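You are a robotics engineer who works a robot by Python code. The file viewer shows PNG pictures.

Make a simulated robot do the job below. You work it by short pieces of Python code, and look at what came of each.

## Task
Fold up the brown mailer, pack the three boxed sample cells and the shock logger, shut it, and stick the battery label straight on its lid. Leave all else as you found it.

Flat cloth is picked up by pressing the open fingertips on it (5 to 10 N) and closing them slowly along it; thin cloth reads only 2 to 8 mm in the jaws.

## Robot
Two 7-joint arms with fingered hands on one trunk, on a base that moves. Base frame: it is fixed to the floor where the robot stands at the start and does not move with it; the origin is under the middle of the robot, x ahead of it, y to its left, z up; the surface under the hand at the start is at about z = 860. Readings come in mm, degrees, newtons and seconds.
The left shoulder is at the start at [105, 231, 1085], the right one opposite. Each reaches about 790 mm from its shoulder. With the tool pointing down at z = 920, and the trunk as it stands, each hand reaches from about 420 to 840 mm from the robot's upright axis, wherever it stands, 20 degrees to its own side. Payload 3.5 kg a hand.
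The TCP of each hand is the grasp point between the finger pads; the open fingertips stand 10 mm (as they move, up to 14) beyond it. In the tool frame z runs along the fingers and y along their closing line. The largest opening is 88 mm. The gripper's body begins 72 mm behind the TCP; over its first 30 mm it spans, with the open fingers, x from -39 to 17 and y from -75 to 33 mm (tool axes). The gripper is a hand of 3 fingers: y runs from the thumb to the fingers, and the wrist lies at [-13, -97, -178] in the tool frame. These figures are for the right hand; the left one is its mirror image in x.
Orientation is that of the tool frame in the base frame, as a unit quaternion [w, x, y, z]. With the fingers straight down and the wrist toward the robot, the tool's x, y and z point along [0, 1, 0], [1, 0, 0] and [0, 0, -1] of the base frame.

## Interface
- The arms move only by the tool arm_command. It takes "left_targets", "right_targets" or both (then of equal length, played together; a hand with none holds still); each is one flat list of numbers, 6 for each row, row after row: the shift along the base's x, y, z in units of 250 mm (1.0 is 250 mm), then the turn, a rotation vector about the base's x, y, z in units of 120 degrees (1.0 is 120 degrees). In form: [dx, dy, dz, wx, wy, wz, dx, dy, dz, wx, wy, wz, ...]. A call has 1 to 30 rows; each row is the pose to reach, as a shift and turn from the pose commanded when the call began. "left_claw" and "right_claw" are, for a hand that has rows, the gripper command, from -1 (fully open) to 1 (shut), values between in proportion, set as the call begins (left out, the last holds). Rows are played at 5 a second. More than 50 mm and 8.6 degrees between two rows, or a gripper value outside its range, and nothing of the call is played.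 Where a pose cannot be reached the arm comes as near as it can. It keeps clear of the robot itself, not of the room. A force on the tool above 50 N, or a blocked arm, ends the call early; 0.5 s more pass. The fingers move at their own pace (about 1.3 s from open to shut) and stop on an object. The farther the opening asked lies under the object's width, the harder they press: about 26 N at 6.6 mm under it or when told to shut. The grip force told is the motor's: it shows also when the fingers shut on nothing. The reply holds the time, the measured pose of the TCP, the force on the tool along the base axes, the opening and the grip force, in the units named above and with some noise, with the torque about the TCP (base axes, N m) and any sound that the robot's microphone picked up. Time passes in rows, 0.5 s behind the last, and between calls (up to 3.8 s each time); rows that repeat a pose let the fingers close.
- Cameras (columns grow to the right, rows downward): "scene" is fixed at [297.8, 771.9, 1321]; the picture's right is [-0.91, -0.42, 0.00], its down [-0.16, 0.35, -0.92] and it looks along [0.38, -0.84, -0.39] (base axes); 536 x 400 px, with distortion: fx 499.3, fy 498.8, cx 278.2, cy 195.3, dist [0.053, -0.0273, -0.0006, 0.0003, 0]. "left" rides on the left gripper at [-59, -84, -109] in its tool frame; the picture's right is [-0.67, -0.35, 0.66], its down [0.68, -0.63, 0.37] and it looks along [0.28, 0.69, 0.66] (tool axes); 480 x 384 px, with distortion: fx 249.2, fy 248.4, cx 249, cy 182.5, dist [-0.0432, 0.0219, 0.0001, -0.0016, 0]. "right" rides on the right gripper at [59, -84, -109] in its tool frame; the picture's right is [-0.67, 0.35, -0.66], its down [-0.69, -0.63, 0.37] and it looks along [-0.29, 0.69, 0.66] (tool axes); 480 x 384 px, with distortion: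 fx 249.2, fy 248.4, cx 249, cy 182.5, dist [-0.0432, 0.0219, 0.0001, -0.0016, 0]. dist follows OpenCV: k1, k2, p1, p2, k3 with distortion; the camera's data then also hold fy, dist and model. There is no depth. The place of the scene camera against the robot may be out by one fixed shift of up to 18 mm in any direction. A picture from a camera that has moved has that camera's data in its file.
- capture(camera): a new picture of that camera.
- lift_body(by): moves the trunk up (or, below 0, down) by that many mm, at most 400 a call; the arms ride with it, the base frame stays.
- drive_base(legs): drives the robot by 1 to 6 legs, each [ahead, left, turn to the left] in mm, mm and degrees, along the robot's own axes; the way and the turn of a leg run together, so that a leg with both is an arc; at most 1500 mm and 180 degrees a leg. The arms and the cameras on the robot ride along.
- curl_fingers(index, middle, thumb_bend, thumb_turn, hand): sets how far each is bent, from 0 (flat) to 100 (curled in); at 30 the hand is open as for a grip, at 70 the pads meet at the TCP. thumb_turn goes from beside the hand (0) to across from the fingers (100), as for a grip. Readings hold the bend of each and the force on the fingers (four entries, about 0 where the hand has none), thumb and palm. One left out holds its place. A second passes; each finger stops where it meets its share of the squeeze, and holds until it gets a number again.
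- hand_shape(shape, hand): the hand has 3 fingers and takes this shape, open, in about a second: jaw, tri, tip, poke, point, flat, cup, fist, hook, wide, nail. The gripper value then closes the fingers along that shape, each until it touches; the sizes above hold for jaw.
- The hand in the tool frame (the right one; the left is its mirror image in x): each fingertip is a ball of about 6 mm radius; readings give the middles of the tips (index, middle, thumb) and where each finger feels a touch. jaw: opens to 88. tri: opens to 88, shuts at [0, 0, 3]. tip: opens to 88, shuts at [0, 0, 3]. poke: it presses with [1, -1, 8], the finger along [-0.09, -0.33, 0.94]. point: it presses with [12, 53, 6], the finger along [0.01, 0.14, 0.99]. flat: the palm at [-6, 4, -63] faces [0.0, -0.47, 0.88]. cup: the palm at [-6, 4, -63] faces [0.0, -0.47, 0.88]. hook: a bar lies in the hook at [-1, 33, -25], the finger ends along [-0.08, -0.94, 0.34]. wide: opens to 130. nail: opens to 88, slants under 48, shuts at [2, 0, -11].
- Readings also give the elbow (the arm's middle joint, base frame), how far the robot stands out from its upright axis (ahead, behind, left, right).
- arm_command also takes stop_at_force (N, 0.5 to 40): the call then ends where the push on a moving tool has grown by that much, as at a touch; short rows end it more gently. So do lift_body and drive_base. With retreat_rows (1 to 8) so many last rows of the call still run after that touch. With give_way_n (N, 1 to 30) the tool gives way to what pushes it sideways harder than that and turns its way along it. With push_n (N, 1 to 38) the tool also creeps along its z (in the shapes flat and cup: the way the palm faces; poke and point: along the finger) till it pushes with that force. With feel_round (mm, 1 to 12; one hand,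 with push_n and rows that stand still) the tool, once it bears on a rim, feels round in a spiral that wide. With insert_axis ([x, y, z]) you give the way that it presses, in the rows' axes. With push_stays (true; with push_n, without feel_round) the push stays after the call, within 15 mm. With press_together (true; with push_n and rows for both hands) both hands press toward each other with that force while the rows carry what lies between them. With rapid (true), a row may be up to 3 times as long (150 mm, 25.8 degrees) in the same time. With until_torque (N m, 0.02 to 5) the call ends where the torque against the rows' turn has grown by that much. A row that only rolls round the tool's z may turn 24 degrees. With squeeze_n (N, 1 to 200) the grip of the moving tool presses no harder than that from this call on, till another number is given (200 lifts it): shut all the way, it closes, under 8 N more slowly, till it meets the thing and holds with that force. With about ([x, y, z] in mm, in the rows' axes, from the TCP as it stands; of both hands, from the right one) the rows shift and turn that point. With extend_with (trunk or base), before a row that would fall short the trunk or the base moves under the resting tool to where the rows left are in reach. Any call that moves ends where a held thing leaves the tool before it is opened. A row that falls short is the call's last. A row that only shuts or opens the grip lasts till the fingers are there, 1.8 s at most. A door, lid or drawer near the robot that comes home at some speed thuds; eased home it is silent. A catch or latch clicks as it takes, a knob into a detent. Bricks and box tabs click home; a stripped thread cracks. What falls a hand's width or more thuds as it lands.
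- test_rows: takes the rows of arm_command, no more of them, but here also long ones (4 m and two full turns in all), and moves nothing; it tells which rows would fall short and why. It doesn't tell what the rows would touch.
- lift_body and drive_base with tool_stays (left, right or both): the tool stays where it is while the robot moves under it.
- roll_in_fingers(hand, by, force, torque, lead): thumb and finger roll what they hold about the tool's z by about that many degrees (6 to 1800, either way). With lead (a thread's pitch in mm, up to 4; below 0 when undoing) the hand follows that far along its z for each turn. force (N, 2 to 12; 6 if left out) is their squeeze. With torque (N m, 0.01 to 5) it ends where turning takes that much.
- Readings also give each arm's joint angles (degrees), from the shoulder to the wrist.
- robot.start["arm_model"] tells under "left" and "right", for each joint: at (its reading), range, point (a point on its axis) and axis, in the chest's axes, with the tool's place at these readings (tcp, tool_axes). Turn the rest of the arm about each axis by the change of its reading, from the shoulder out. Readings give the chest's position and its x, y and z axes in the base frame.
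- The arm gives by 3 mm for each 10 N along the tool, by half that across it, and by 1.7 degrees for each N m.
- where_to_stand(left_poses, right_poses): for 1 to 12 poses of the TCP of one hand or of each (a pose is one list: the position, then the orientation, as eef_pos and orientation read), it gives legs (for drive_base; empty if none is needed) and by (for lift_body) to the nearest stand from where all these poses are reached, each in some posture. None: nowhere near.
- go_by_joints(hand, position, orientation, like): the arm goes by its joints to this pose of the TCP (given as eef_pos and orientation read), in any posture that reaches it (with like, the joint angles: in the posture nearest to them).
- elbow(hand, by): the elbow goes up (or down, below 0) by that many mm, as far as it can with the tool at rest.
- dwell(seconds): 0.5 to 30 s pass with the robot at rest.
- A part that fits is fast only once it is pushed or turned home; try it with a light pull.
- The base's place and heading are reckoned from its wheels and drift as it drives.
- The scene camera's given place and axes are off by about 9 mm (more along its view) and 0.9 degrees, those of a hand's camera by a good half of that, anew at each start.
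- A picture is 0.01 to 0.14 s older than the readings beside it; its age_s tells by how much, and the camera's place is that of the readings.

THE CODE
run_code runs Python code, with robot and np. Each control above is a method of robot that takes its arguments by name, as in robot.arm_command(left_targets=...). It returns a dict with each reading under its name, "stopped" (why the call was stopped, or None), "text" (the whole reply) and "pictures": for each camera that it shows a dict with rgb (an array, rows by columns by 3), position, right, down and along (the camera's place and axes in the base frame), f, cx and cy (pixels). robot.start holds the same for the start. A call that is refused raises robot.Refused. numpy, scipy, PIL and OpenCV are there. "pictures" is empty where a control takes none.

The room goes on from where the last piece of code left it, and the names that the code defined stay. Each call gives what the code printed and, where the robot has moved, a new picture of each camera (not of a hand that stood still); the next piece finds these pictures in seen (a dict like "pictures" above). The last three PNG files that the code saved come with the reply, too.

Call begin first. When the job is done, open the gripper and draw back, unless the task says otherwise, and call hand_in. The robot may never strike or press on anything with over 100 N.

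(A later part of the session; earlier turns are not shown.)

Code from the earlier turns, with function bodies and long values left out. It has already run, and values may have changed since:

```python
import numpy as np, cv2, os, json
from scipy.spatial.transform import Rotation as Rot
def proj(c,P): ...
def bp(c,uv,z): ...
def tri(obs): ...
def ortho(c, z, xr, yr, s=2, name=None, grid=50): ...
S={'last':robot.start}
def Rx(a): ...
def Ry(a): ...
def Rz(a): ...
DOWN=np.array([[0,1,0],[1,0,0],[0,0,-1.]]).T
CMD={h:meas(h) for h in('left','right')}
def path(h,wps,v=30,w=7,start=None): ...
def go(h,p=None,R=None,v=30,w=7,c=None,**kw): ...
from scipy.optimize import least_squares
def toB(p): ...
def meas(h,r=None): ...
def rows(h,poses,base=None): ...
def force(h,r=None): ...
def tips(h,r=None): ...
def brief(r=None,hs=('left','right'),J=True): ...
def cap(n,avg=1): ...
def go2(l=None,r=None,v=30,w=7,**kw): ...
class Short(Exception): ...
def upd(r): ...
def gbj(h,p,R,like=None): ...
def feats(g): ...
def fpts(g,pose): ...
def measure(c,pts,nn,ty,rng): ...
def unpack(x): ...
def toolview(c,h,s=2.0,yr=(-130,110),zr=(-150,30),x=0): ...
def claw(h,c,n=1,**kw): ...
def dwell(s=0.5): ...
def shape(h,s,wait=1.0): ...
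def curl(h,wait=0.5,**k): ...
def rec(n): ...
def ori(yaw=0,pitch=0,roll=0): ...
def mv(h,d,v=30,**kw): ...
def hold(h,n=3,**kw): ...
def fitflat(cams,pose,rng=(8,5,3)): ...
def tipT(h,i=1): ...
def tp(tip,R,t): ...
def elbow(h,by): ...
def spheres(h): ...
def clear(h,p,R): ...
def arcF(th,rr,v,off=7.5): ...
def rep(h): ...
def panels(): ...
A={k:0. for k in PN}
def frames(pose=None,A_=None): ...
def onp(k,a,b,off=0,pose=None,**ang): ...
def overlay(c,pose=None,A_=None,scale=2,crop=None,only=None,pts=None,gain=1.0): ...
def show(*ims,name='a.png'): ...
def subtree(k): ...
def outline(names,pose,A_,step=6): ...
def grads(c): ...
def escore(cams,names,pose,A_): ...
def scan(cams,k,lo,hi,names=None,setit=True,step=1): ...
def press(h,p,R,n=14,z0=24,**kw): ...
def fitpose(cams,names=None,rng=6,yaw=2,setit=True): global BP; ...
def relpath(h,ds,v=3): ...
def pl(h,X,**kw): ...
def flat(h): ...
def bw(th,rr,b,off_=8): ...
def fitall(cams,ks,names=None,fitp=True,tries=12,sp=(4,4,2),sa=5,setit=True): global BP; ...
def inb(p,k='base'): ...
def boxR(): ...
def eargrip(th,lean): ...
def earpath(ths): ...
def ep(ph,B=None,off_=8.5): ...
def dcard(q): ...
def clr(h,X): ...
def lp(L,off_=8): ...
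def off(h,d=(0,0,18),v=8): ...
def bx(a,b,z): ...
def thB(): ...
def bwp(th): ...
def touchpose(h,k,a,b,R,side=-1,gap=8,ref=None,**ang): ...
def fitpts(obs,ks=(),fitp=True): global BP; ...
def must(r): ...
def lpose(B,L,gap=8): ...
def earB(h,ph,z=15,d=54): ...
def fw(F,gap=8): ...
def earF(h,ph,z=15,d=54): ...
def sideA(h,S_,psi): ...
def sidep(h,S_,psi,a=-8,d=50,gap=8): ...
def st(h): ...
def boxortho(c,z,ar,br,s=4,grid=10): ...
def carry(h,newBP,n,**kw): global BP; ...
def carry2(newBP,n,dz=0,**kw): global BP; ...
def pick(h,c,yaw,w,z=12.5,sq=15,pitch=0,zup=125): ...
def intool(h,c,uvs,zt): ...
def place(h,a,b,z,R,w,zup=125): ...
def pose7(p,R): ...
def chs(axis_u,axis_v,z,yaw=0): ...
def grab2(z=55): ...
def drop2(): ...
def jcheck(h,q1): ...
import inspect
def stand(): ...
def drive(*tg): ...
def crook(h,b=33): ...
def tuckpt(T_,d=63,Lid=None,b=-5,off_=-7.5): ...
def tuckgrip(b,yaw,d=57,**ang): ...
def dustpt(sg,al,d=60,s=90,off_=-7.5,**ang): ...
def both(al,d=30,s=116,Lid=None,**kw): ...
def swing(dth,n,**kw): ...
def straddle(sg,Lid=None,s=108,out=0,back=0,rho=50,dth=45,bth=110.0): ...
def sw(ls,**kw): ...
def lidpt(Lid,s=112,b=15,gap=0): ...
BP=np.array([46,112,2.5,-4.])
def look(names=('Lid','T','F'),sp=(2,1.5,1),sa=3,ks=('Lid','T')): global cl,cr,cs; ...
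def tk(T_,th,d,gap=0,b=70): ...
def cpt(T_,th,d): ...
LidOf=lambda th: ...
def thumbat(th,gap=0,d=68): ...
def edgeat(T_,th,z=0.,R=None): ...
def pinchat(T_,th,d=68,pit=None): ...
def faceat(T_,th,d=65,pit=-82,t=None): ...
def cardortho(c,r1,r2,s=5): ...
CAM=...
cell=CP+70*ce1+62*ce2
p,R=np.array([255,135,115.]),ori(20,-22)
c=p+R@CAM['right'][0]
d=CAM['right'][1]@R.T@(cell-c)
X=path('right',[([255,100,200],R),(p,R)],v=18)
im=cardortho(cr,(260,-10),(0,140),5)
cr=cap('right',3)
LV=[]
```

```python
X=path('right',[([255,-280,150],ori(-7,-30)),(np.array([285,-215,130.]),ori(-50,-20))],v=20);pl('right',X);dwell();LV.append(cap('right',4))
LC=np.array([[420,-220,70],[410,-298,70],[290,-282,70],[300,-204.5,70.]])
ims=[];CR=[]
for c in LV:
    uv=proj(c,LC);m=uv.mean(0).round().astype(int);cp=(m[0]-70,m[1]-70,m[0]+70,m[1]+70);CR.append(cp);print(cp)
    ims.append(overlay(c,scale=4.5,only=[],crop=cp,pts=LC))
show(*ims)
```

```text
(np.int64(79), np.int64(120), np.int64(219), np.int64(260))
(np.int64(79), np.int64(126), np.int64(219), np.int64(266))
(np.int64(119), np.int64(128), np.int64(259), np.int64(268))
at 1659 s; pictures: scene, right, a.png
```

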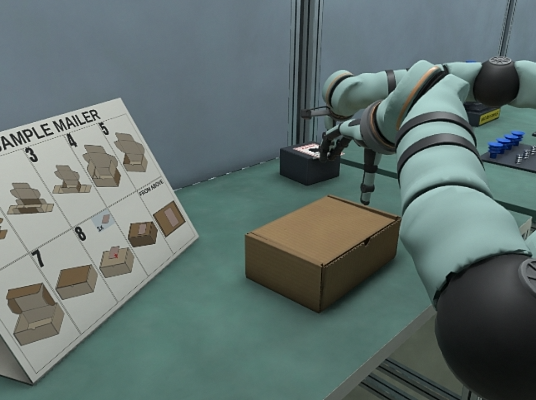

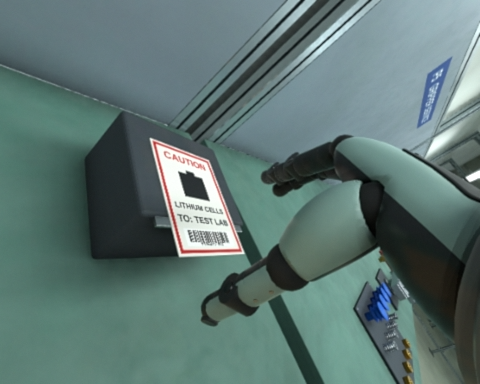

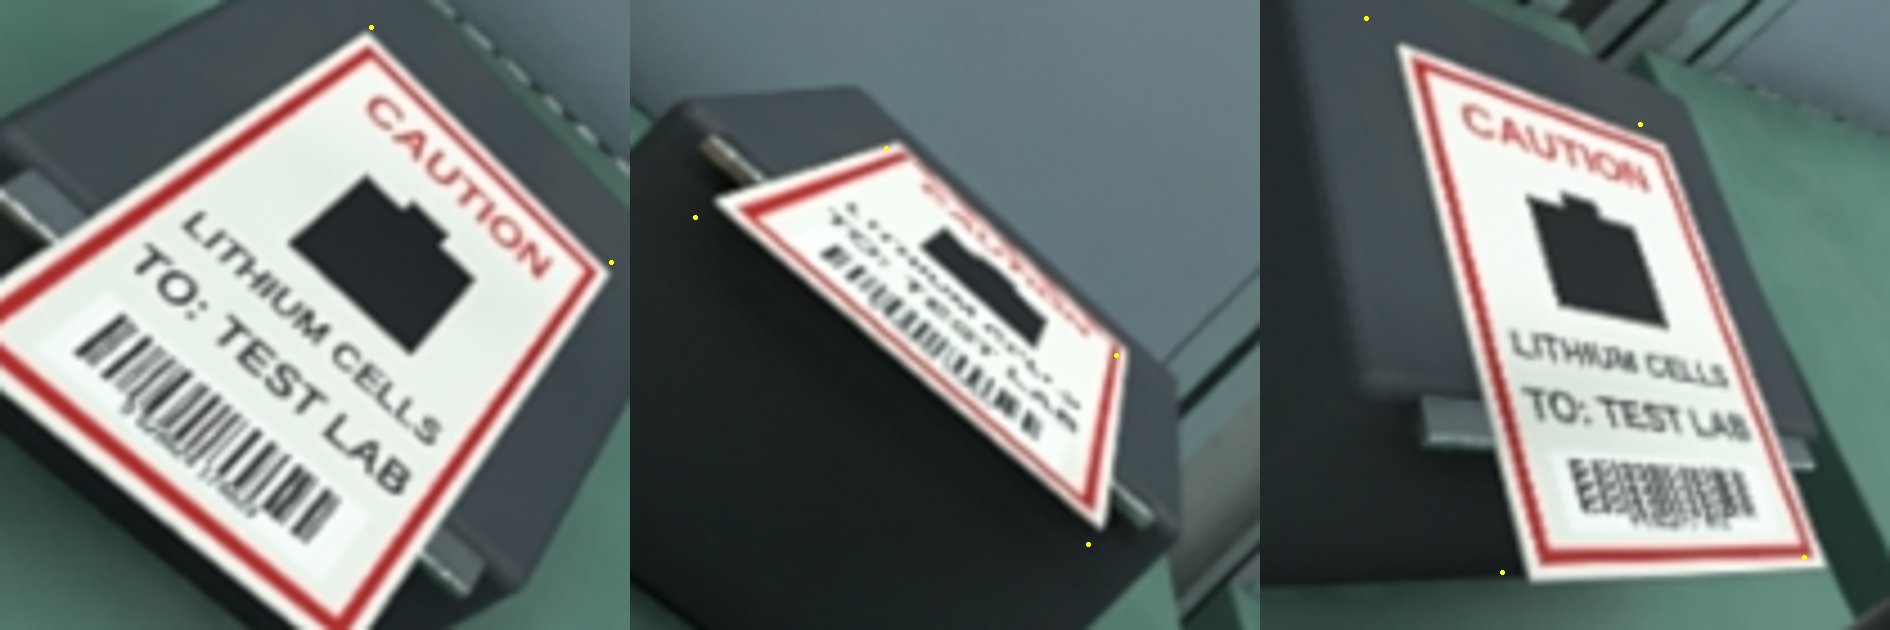

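```python
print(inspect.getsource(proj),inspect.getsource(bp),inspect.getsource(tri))
from scipy.ndimage import map_coordinates
def lcorners(x,W=76.8,L=115.):
    R=Rz(x[3])@Ry(x[4])@Rx(x[5]);return np.array([[L/2,W/2,0],[L/2,-W/2,0],[-L/2,-W/2,0],[-L/2,W/2,0]])@R.T+x[:3]
def edgepts(c,C,rng=4,n=14,sides=range(4),chan=None,lo=0.08,hi=0.92):
    """subpixel points of the bright-to-dark step along each side of the quad C"""
    g=c['rgb'].astype(float);g=g[...,0]+g[...,1]*0.3 if chan is None else g[...,chan];o=[];ctr=proj(c,C.mean(0))
    for i in sides:
        a,b=C[i],C[(i+1)%4]
        for t in np.linspace(lo,hi,n):
            u=proj(c,a+(b-a)*t);d=proj(c,a+(b-a)*(t+.01))-u;d/=np.linalg.norm(d);nn=np.array([d[1],-d[0]])
            if nn@(u-ctr)<0:nn=-nn
            s=np.arange(-rng,rng+.01,.1);P_=u+s[:,None]*nn
            if P_.min()<1 or P_[:,0].max()>g.shape[1]-2 or P_[:,1].max()>g.shape[0]-2:continue
            v=map_coordinates(g,[P_[:,1],P_[:,0]],order=3,prefilter=False);dv=-np.gradient(v,.1);k=dv.argmax()
            if 0<k<len(s)-1 and dv[k]>10:o.append((i,t,P_[k],nn,dv[k]))
    return o
man=[[(368,32),(608,275),None,None],[(897-630,143),(1127-630,347),(1102-630,530),(715-630,202)],[(1398-1260,43),(1667-1260,146),(1826-1260,566),(1531-1260,581)]]
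def f(x):
    C=lcorners(x[:6],*x[6:]);o=[]
    for c,cp,m in zip(LV,CR,man):
        for k in range(4):
            if m[k] is not None:o+=list(proj(c,C[k])-(np.array(m[k])/4.5-.5+cp[:2]))
    return np.array(o)
s=least_squares(f,np.array([355,-251,70,-7.5,0,0,76.8,115.]));print(s.x.round(2),np.abs(s.fun).max().round(2),lcorners(s.x[:6],*s.x[6:]).round(1))
s2=least_squares(lambda x:f(np.r_[x,0,0,76.8,115.]),s.x[:4]);print(s2.x.round(2),np.abs(s2.fun).max().round(2))
for cp,c,m in ((CR[2],LV[2],[(1424-1260,440),(1812-1260,466),(1365-1260,385)]),):
    for q in m: print(bp(c,np.array(q)/4.5-.5+cp[:2],s2.x[2]-1).round(1))
```

```text
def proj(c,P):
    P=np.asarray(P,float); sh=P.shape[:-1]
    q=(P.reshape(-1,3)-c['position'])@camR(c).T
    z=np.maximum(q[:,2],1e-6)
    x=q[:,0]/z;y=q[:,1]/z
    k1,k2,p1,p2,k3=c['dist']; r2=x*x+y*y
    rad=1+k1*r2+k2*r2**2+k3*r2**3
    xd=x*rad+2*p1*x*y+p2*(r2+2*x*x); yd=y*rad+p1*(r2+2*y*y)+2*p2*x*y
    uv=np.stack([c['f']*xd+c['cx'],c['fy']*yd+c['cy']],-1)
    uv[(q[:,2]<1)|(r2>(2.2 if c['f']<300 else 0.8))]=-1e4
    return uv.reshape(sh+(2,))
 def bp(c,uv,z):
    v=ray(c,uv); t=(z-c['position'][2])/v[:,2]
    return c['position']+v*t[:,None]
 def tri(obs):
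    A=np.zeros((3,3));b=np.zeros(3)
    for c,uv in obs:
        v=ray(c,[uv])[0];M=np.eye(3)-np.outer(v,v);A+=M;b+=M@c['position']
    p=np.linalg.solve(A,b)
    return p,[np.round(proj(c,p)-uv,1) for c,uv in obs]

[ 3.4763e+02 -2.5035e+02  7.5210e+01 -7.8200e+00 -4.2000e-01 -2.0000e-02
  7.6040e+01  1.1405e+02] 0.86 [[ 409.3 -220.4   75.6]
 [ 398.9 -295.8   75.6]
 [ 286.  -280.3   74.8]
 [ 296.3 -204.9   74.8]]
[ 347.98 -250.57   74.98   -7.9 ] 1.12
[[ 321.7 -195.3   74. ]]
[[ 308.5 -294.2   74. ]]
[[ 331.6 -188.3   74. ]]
at 1659 s; pictures: none, as the robot has not moved
```

```python
LP=np.array([347.8,-250.45,75.0]);LY=-7.85;lx=Rz(LY)@np.array([1.,0,0])
RP=ori(LY,-60);pin=LP-lx*(57-15);PG=tp(pin,RP,np.array([-1,0,3.]))[0]
X=path('right',[([235,-235,125],ori(-15,-40)),(PG-lx*45,RP)],v=15,w=6);print(clr('right',X+[(PG,RP)]))
print(robot.test_rows(right_targets=rows('right',X+[(PG,RP),(PG+[-15,0,70],RP)]))['text'])
pl('right',X,rc=0.5);dwell();brief(hs=('right',));print(tips('right').round(1))
cr=cap('right',3);LC=lcorners(np.r_[LP,LY,0,0],76,114)
show(overlay(cr,scale=3,only=[],pts=list(LC)+list(tips('right')),crop=(60,80,400,340)))
```

```text
('table', [38, 53, 51, 41, 26, 81, 104, 127, 128], 'card', 312)
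every row is in reach
right fingertips at the last pose, as now bent (base frame): [[666.0, -376.0, 1048.0], [661.0, -390.0, 1048.0], [618.0, -358.0, 963.0]]
t 1662.5 stopped: None
  right [ 259.5 -237.3   77.6] F [-0.5 -0.2  0.4] open 21.7 ff [0.1, 0.0, 0.0, 0.1, 0.0, 0.0] J [86, 39, -103, 86, 11, -97, 156]
[[ 271.9 -233.9   90.6]
 [ 269.1 -247.8   89.9]
 [ 252.4 -236.9   61.1]]
at 1662 s; pictures: scene, right, a.png
```

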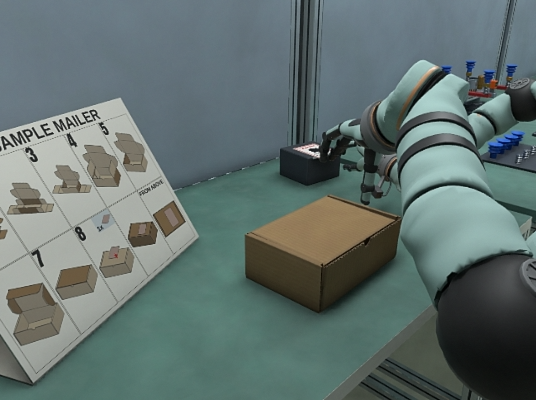

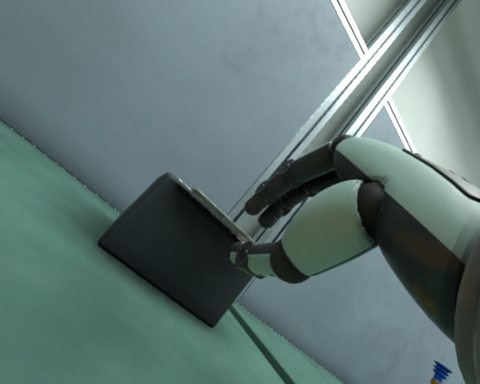

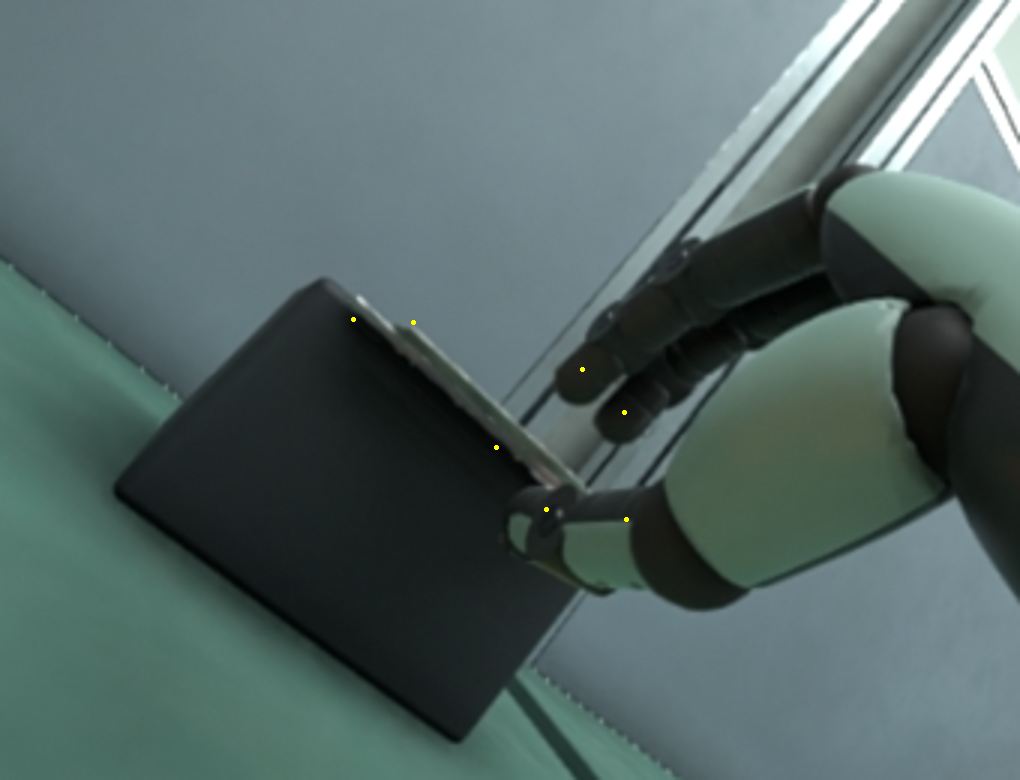

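```python
must(go('right',PG+[0,0,-0.5],RP,v=5,stop_at_force=3));dwell();print(tips('right').round(1),force('right').round(1),S['last']['right_finger forces'])
c0=cap('right',2)
claw('right',1,8,squeeze_n=18);dwell();print(tips('right').round(1),force('right').round(1),S['last']['right_finger forces'],S['last']['right_opening'])
cr=cap('right',2);cl=cap('left',3)
show(overlay(c0,scale=2.5,only=[],pts=list(LC),crop=(60,80,400,340)),overlay(cr,scale=2.5,only=[],pts=list(LC),crop=(60,80,400,340)))
```

```text
[[ 316.5 -240.6   88.4]
 [ 313.7 -254.6   87.7]
 [ 297.  -243.6   58.9]] [ 0.7 -0.1 -0.2] [0.0, 0.0, 0.0, 0.0, 0.0, 0.0]
[[ 308.4 -240.4   80.9]
 [ 308.6 -253.2   81.1]
 [ 302.3 -243.9   73.2]] [ 1.1 -0.2  7.9] [15.0, 10.0, 0.0, 0.1, 17.3, 0.0] 0.0
at 1668 s; pictures: scene, right, a.png
```

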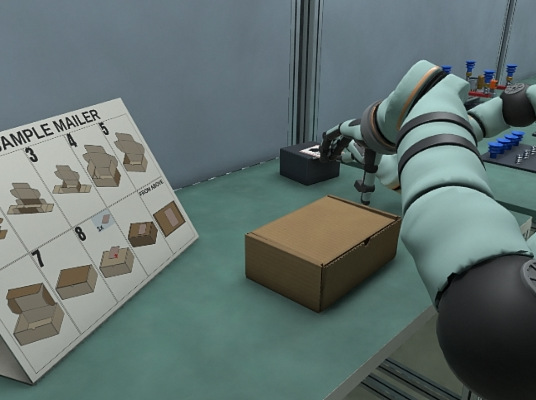

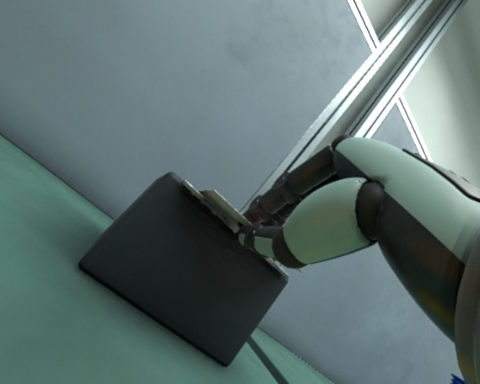

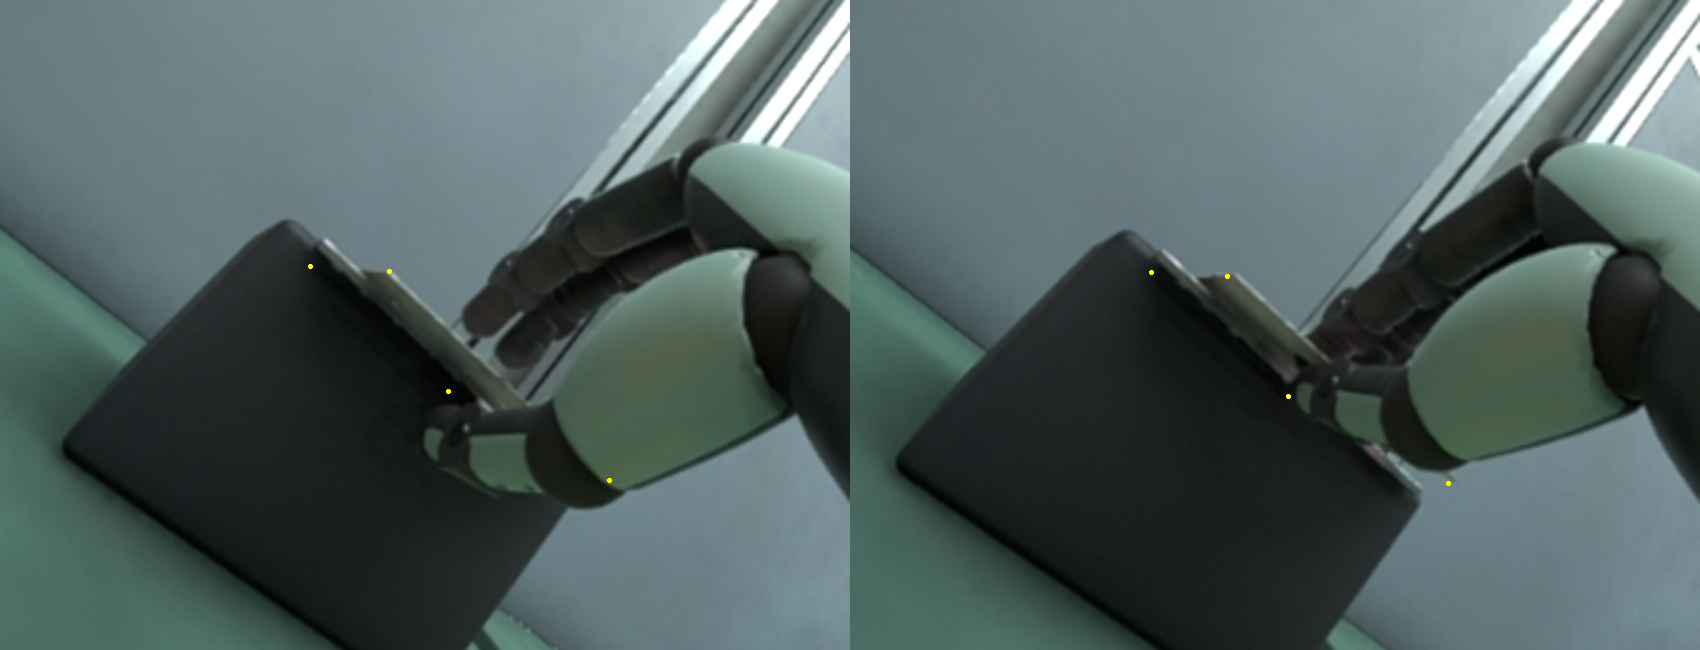

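```python
p0=CMD['right'][0].copy()
def peel(an): return p0+lx*99*(1-np.cos(np.radians(an)))+[0,0,99*np.sin(np.radians(an))]
for seg in([2],[6],[14],[24]):
    r=pl('right',path('right',[(peel(a),RP) for a in seg],v=3),stop_at_force=14);dwell();print(seg,force('right').round(1),S['last']['right_finger forces'],[l for l in r['text'].split('\n') if not l.startswith(('left','right','time','chest','robot','stands','trunk'))])
    if r['stopped'] or np.linalg.norm(force('right'))>10:break
cr=cap('right',2);cl=cap('left',4)
show(overlay(cr,scale=2.5,only=[],crop=(60,80,400,340)),overlay(cl,scale=5,only=[],crop=(290,0,420,130)))
```

```text
[2] [ 1.6 -0.7  2.5] [14.1, 7.1, 0.1, 0.0, 18.0, 0.0] []
[6] [ 1.3 -0.6  1.5] [12.5, 5.9, 0.0, 0.0, 16.1, 0.1] []
[14] [-0.6  0.2  0.2] [10.5, 4.5, 0.0, 0.0, 14.6, 0.0] []
[24] [ 0.4 -0.2 -0.2] [9.9, 4.4, 0.1, 0.0, 14.0, 0.1] []
at 1675 s; pictures: scene, right, a.png
```

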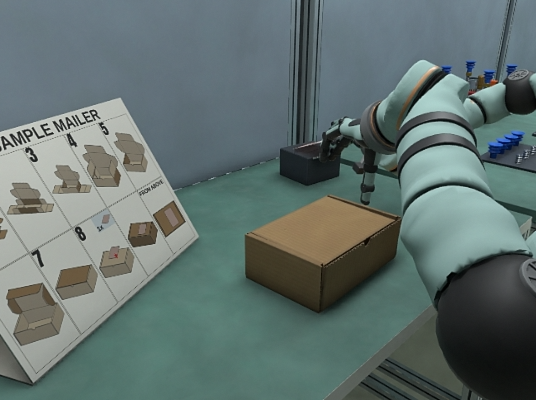

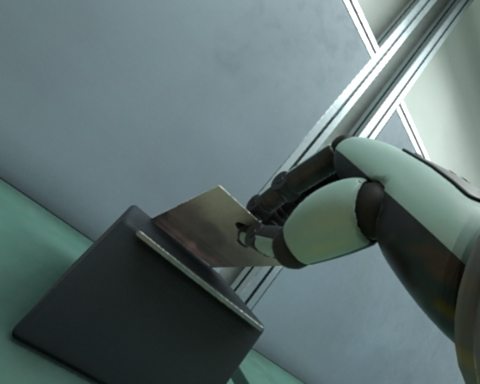

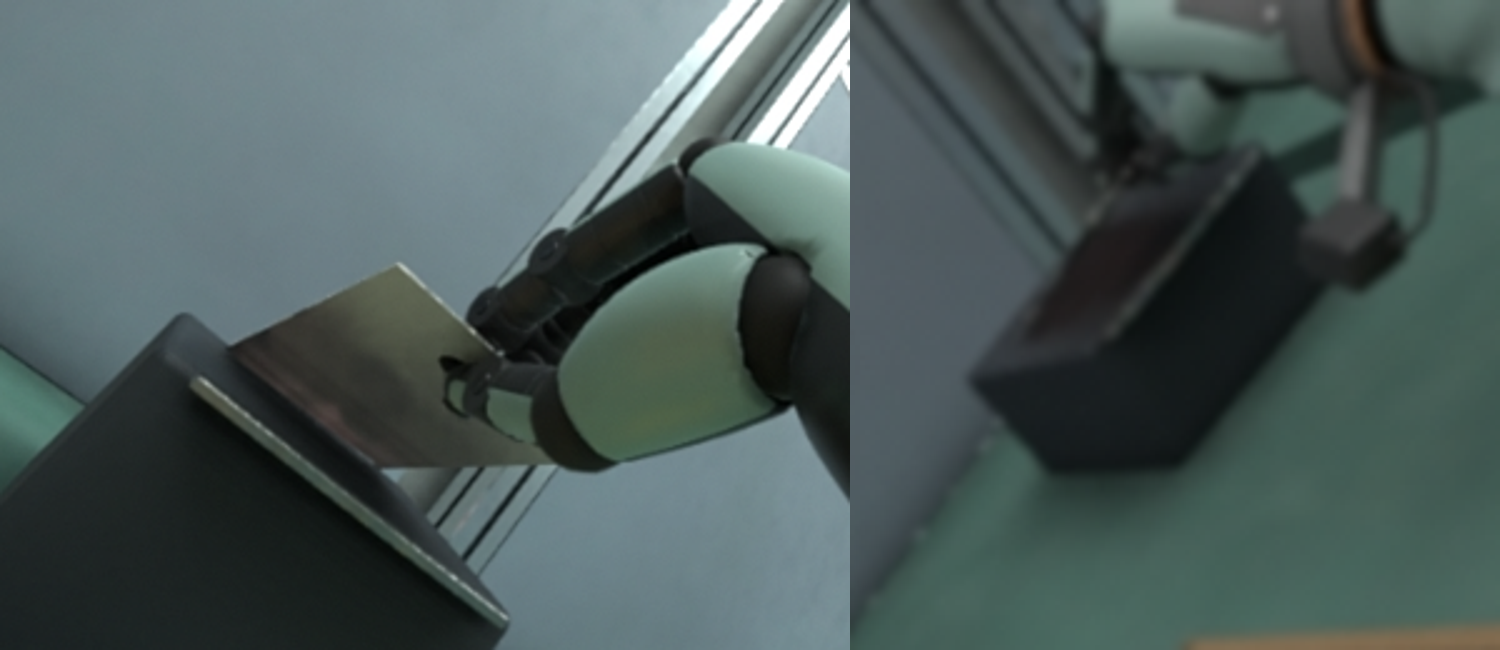

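```python
r=go('right',CMD['right'][0]+[0,0,14],v=3,stop_at_force=6);dwell();print(force('right').round(1),S['last']['right_finger forces'])
r=go('right',CMD['right'][0]+[-15,0,45],v=8,stop_at_force=6);dwell();print(force('right').round(1),S['last']['right_finger forces'])
cr=cap('right',4);cl=cap('left',4)
show(overlay(cr,scale=5,only=[],crop=(120,150,320,300),gain=1.3),overlay(cl,scale=5,only=[],crop=(290,0,420,130)))
```

```text
[0.8 0.3 1.1] [9.3, 5.0, 0.0, 0.0, 14.4, 0.0]
[ 0.6 -0.4  0. ] [9.6, 4.9, 0.0, 0.0, 14.5, 0.0]
at 1680 s; pictures: scene, right, a.png
```

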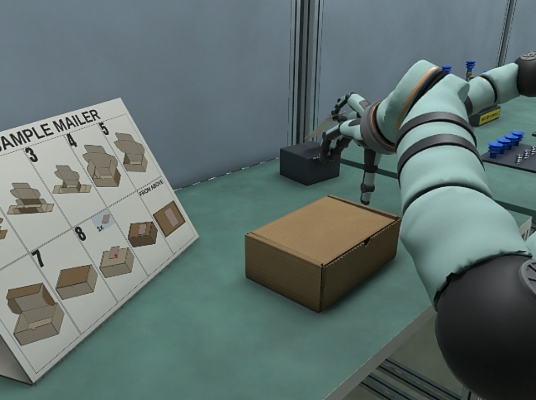

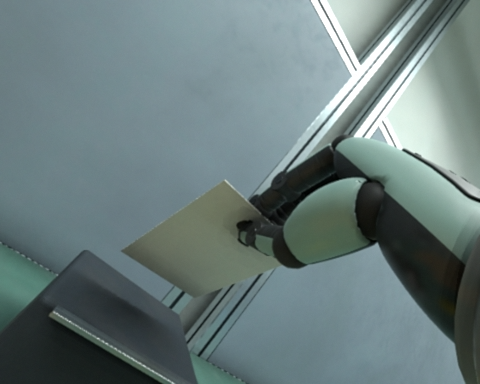

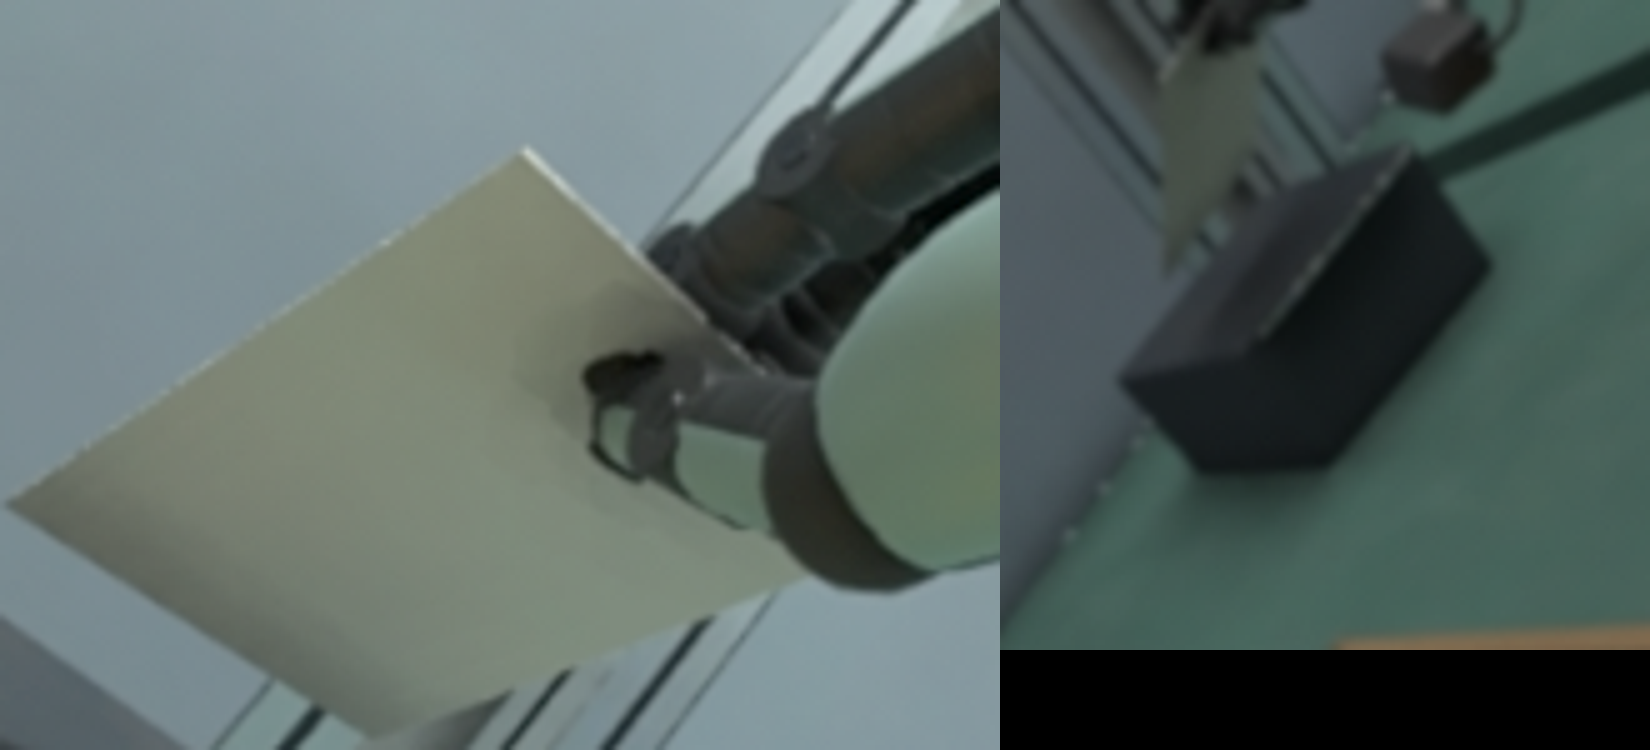

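```python
from scipy.ndimage import gaussian_filter
def findedge(c,a,b,ts,rng=3,thr=6,w=None):
    g=c['rgb'].astype(float);o=[]
    for t in ts:
        u=proj(c,a+(b-a)*t);d=proj(c,a+(b-a)*(t+.01))-u
        if np.linalg.norm(d)<1e-6:continue
        d/=np.linalg.norm(d);nn=np.array([d[1],-d[0]]);s=np.arange(-rng,rng+.01,.1);v=0
        if u.min()<rng+3 or u[0]>g.shape[1]-rng-4 or u[1]>g.shape[0]-rng-4:continue
        for k in(-1,0,1):
            P_=u+d*k+s[:,None]*nn;v=v+np.stack([map_coordinates(g[...,j],[P_[:,1],P_[:,0]],order=3,prefilter=False) for j in range(3)],-1)/3
        dv=np.gradient(v,.1,axis=0);dv=np.linalg.norm(dv,axis=1) if w is None else np.abs(dv@w);k=dv.argmax()
        if 0<k<len(s)-1 and dv[k]>thr:o.append((t,u+s[k]*nn,nn))
    return o
def fitlines(cams,segs,x0,its=(4,2.5,1.5),thr=6,prior=None):
    """segs(x)-> list of (a,b); cams: list of (cam, {seg index:(lo,hi)})"""
    x=np.array(x0,float)
    for rng in its:
        S_=segs(x);O=[(c,i,t,uv,nn) for c,d in cams for i,(lo,hi) in d.items() for t,uv,nn in findedge(c,*S_[i],np.linspace(lo,hi,14),rng,thr)]
        def f(y):
            S_=segs(y);e=[(proj(c,S_[i][0]+(S_[i][1]-S_[i][0])*t)-uv)@nn for c,i,t,uv,nn in O]
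            return np.r_[e,(y-x0)/prior] if prior is not None else np.array(e)
        s=least_squares(f,x,loss='soft_l1',f_scale=0.3);x=s.x
    return x,len(O),round(float(np.median(np.abs(s.fun[:len(O)]))),2)
def lsegs(x): C=lcorners(x,76,114);return [(C[i],C[(i+1)%4]) for i in range(4)]
def drawq(c,Cs,scale=4,crop=None,gain=1.2):
    pts=[C[i]+(C[(i+1)%4]-C[i])*t for C in Cs for i in range(4) for t in np.linspace(0,1,8)[:-1]]
    return overlay(c,scale=scale,only=[],crop=crop,pts=pts,gain=gain)
p,R=meas('right');x0=np.r_[p+R@[0,0,3]+Rz(LY)@Ry(38)@[42,0,0],LY,38,0]
m={0:(10,503),1:(372,738),3:(525,150)}
s=least_squares(lambda x:np.r_[np.concatenate([proj(cr,lcorners(x,76,114)[k])-(np.array(u)/5-.5+[120,150]) for k,u in m.items()]),(x-x0)*0.02],x0);print(s.x.round(1),x0.round(1))
x,n,e=fitlines([(cr,{0:(.05,.9),1:(.05,.7),2:(.55,.95),3:(.05,.95)})],lsegs,s.x);print(x.round(2),n,e)
C=lcorners(x,76,114);LTOOL=(C-p)@R;print(LTOOL.round(1),np.round(S['last']['right_fingertips'],1))
show(drawq(cr,[C],5,(110,150,320,310)),drawq(cl,[C],5,(290,0,420,130)))
```

```text
[ 332.8 -249.6  145.9   -4.1   43.7   -2.7] [ 333.3 -248.8  148.2   -7.8   38.     0. ]
[ 328.17 -247.98  145.7    -4.35   42.91   -3.46] 53 0.18
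[[ 40.5 -27.2  94.1]
 [-35.  -20.3  99.3]
 [-40.2   5.8 -11.6]
 [ 35.3  -1.2 -16.8]] [[ 6.3  1.9  3.1]
 [-8.9  4.2  3.2]
 [-0.7 -3.6  1.1]]
at 1680 s; pictures: a.png
```

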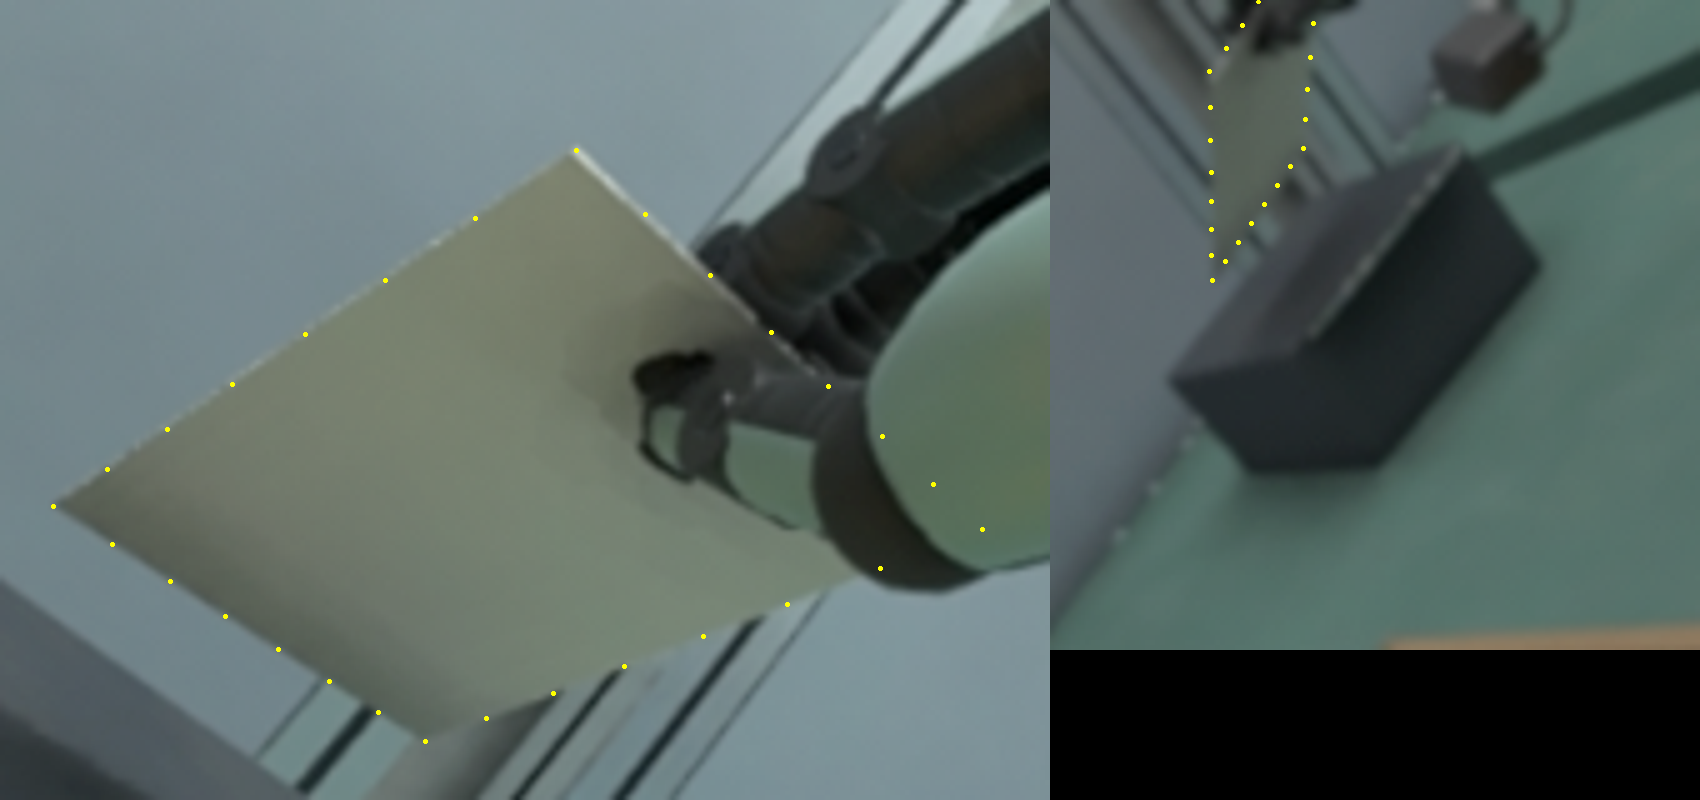

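```python
go('right',[190,-190,215],ori(0,-68),v=14,w=4)
go('left',[30,200,230],ori(-35,-15),v=20)
drive((-520,25,0));brief()
cr=cap('right',4);cl=cap('left',4)
p,R=meas('right');C=LTOOL@R.T+p
show(drawq(cr,[C],2),drawq(cl,[C],2))
```

```text
None (array([-522.89305554,   22.5411283 ]), 0.0)
t 1686.0 stopped: None
  left [-63.1 321.4 230.8] F [-0.2 -0.1 -0.3] open 82.6 ff [0.0, 0.0, 0.0, 0.1, 0.1, 0.0] J [19, 92, 11, 121, 116, -63, 22]
  right [ 97.2 -68.1 214.5] F [0.2 0.1 0.3] open 0.0 ff [10.7, 5.1, 0.0, 0.0, 15.8, 0.1] J [92, 50, -93, 112, 12, -106, 146]
at 1686 s; pictures: scene, right, left, a.png
```

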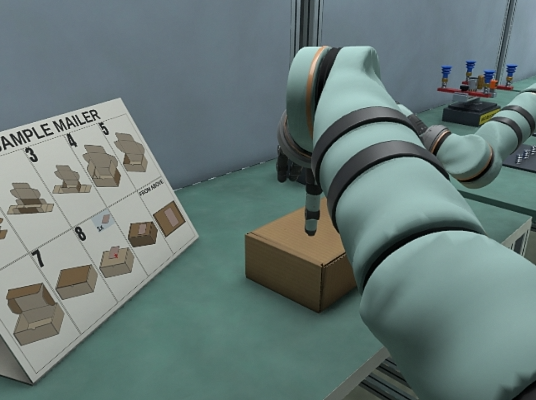

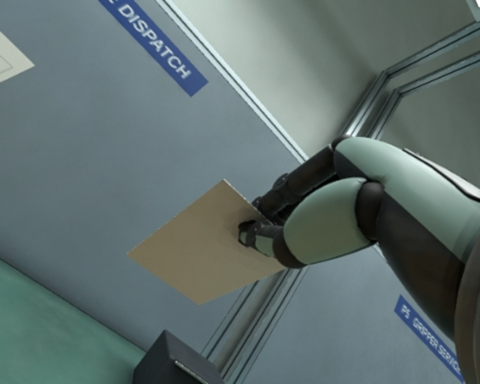

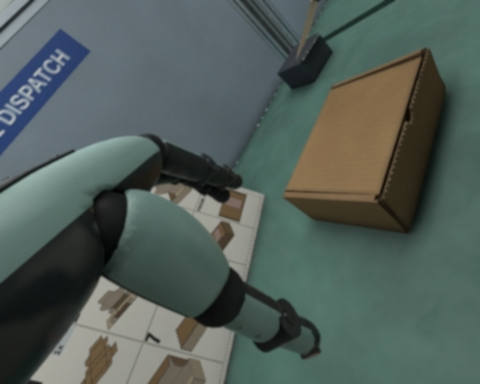

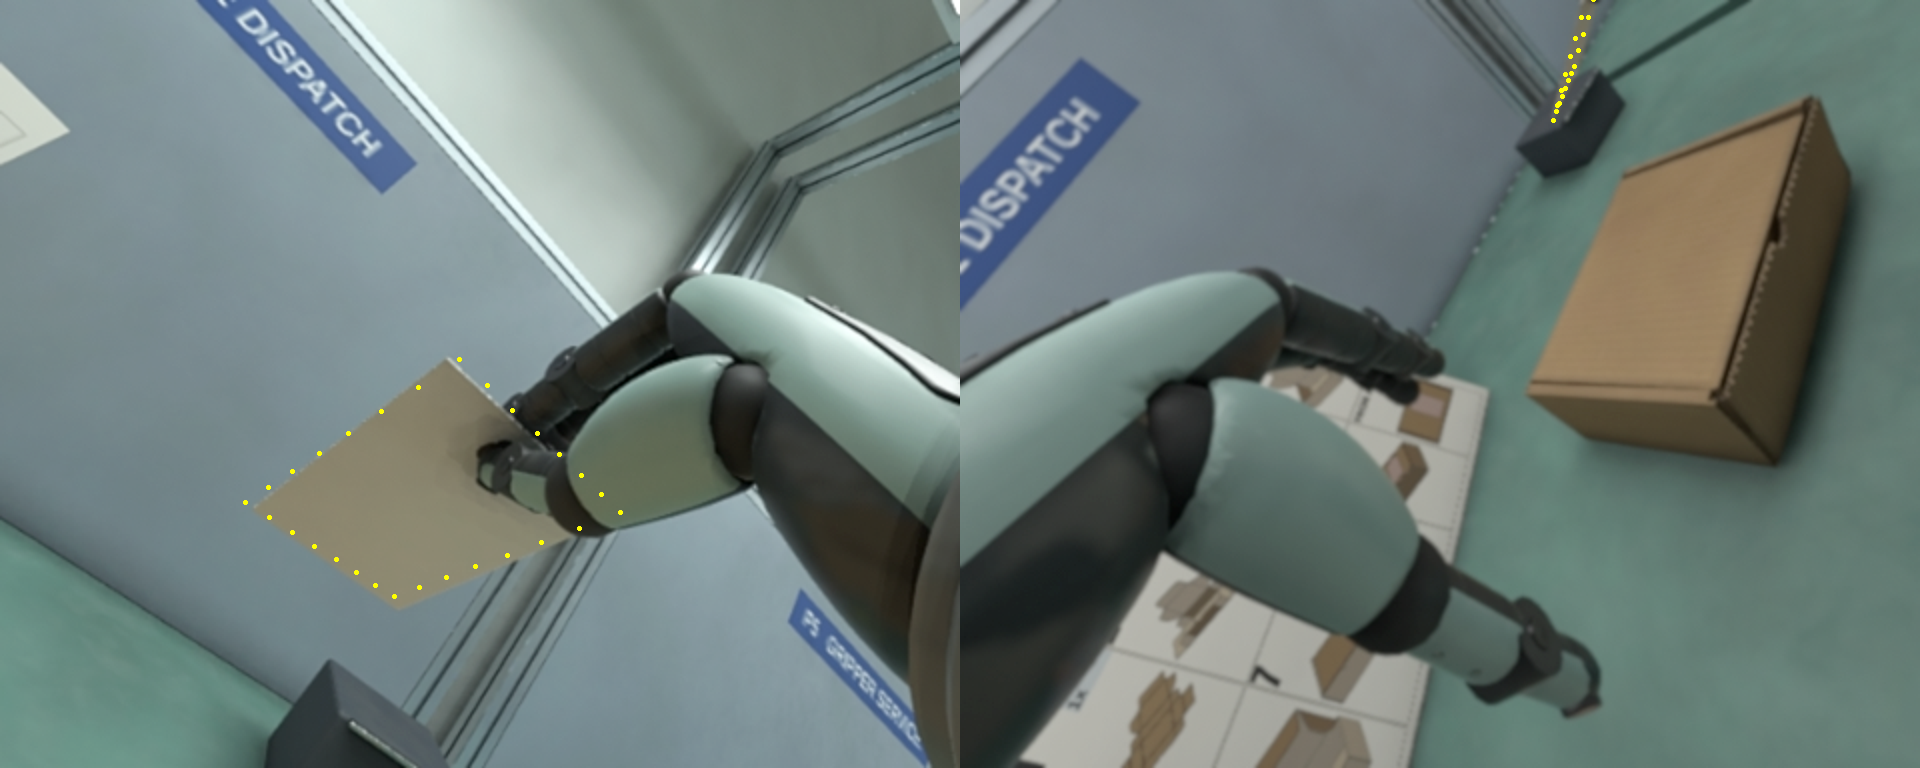

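```python
go('left',bx(70,70,215),ori(-60,10),v=20,c=1,squeeze_n=25);claw('left',1,4);dwell()
cl=cap('left',4);A.update(B=87,Lid=94,F=88)
print(fitall([cl],[],['Lid','F','Sr','Pr','Sl','Pl'],sp=(5,5,1.5)))
show(overlay(cl,scale=2,only=['Lid','F','Pl','Pr','Sl']),boxortho(cl,82,(-100,100),(-140,140),3,20));brief()
```

```text
(array([ 52.6, 102.7,   2.5,   1.2]), {}, np.float64(0.38))
t 1690.8 stopped: None
  left [123.3 173.2 215.2] F [ 1.1 -0.1  0. ] open 0.0 ff [0.0, 0.1, 0.1, 0.1, 0.0, 0.0] J [94, 40, -45, 51, 121, -108, 5]
  right [ 99.1 -68.6 213.7] F [ 0.9 -0.4  0.1] open 0.0 ff [10.4, 4.4, 0.0, 0.0, 15.0, 0.0] J [92, 50, -93, 112, 12, -106, 146]
  >> taken
at 1691 s; pictures: scene, left, a.png
```

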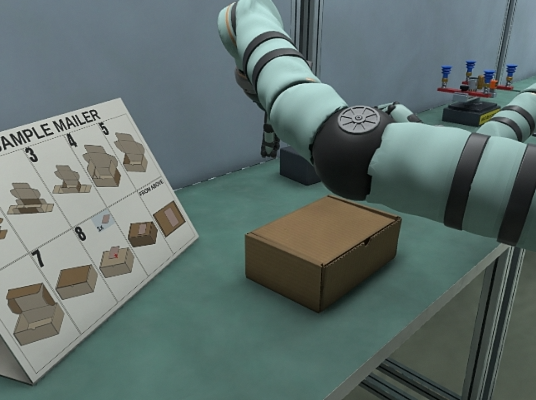

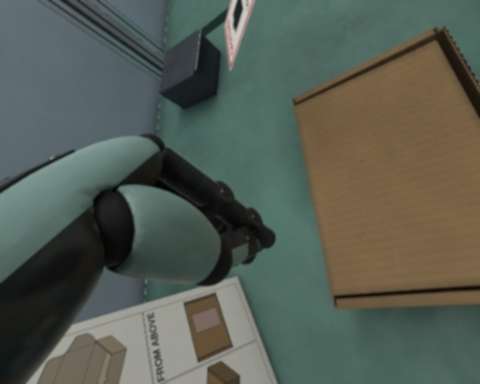

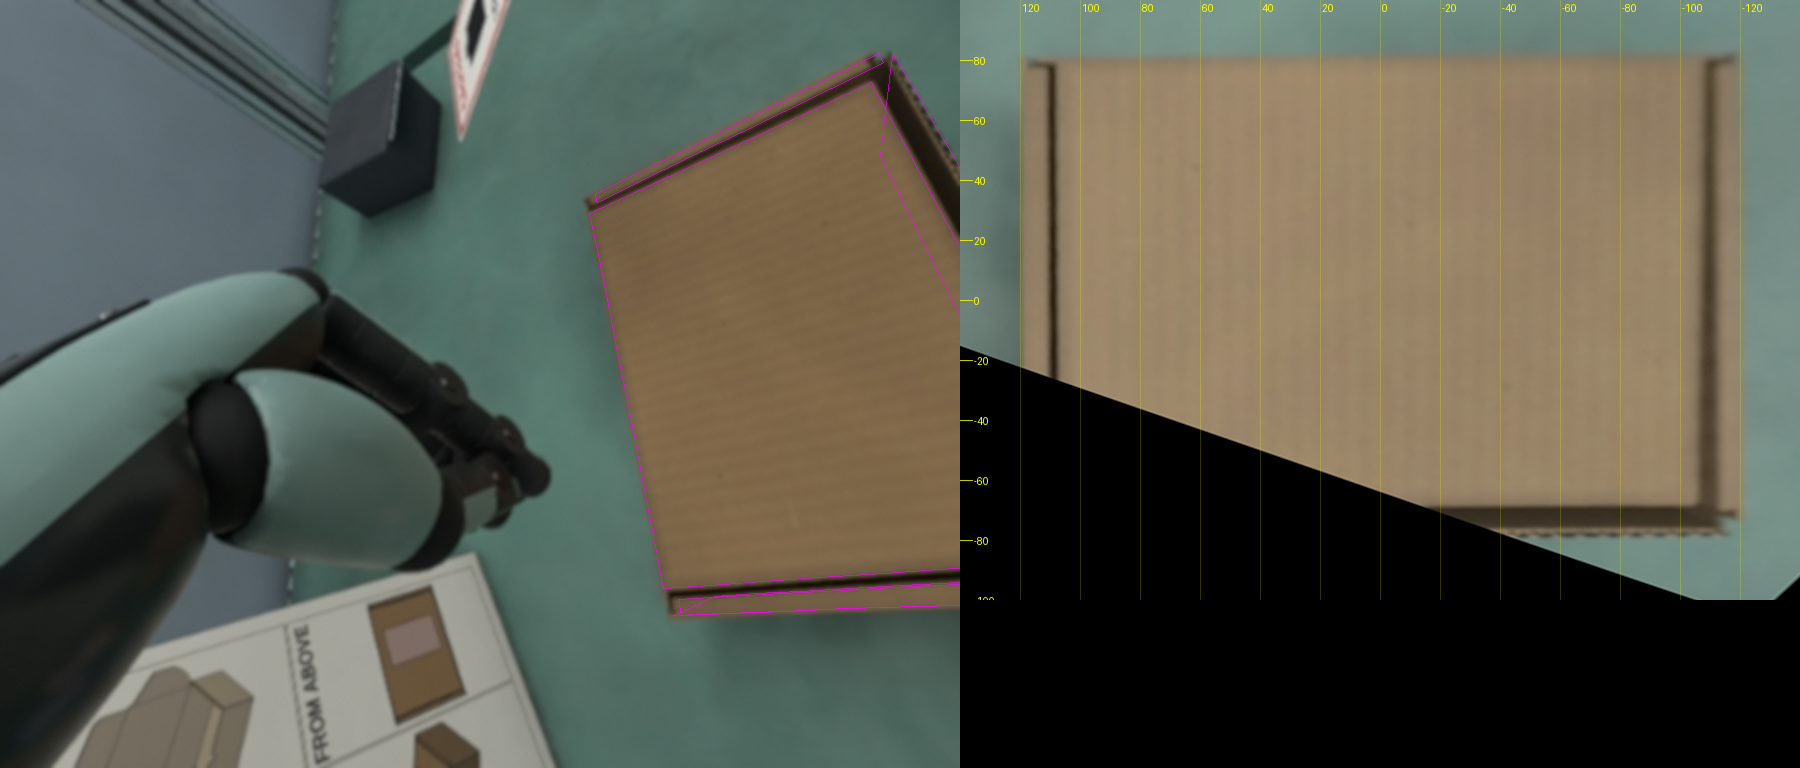

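```python
BP[3]=1.5;BP[1]+=0.3
def labx():
    p,R=meas('right');C=LTOOL@R.T+p;ex=(C[0]+C[1]-C[2]-C[3]);ex/=np.linalg.norm(ex);ey=(C[0]+C[3]-C[1]-C[2]);ey-=ex*(ex@ey);ey/=np.linalg.norm(ey)
    return np.r_[C.mean(0),Rot.from_matrix(np.c_[ex,ey,np.cross(ex,ey)]).as_euler('ZYX',degrees=True)]
def remeas(useleft=False,its=(7,4,2.5,1.5)):
    global LTOOL,cr,cl
    cr=cap('right',3);cams=[(cr,{0:(.05,.9),1:(.05,.7),2:(.6,.95),3:(.05,.95)})]
    if useleft: cl=cap('left',3);cams.append((cl,{0:(.05,.95),1:(.05,.7),3:(.05,.95)}))
    x0=labx();x,n,e=fitlines(cams,lsegs,x0,its,prior=np.array([10,10,10,10,10,10.]));p,R=meas('right');C=lcorners(x,76,114);LTOOL=(C-p)@R
    print('label',x.round(1),n,e,'box frame',inb(C).round(1).tolist());return C
C=remeas();print(LTOOL.round(1))
def labpose(al,h,far=(60,-19.5)):
    """tool pose that puts the label's far edge at 'far', h above z=83, tilted by al"""
    x=np.r_[bx(far[0],far[1],83+h)-boxR()@Ry(al)@[57,0,0],BP[3],al,0];Cw=lcorners(x,76,114)
    Rm=Rot.align_vectors(Cw-Cw.mean(0),LTOOL-LTOOL.mean(0))[0].as_matrix();return Cw.mean(0)-Rm@LTOOL.mean(0),Rm
p,R=labpose(30,15);print(inb(p),Rot.from_matrix(R@DOWN.T).as_euler('ZYX',degrees=True))
X=path('right',[(p+[0,0,45],R),(p,R)],v=12,w=4);print(clr('right',X+[(labpose(30,0)[0]+[-9,0,-22],R)]))
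print(robot.test_rows(right_targets=rows('right',X+[(labpose(30,0)[0]+[-9,0,-22],R),(labpose(30,0)[0]+[-50,0,-10],R)]))['text'])
show(drawq(cr,[C],4,(100,140,340,330)))
```

```text
label [ 1.349e+02 -7.060e+01  1.881e+02  1.000e-01  3.570e+01 -3.000e+00] 54 0.15 box frame [[123.8, -138.9, 152.3], [124.2, -214.9, 155.5], [31.6, -212.6, 221.9], [31.2, -136.6, 218.7]]
[[ 35.7 -25.6  97.9]
 [-40.2 -21.8  98.6]
 [-40.    5.  -12.2]
 [ 35.9   1.2 -12.9]]
[-27.53189874 -17.43571946 147.55199051] [ -8.60895099 -73.3913784    9.13013175]
('table', [44, 56, 56, 36, 26, 95, 124, 151, 152], 'card', 370)
every row is in reach
right fingertips at the last pose, as now bent (base frame): [[454.0, 46.0, 985.0], [450.0, 32.0, 985.0], [450.0, 42.0, 980.0]]
at 1691 s; pictures: scene, a.png
```

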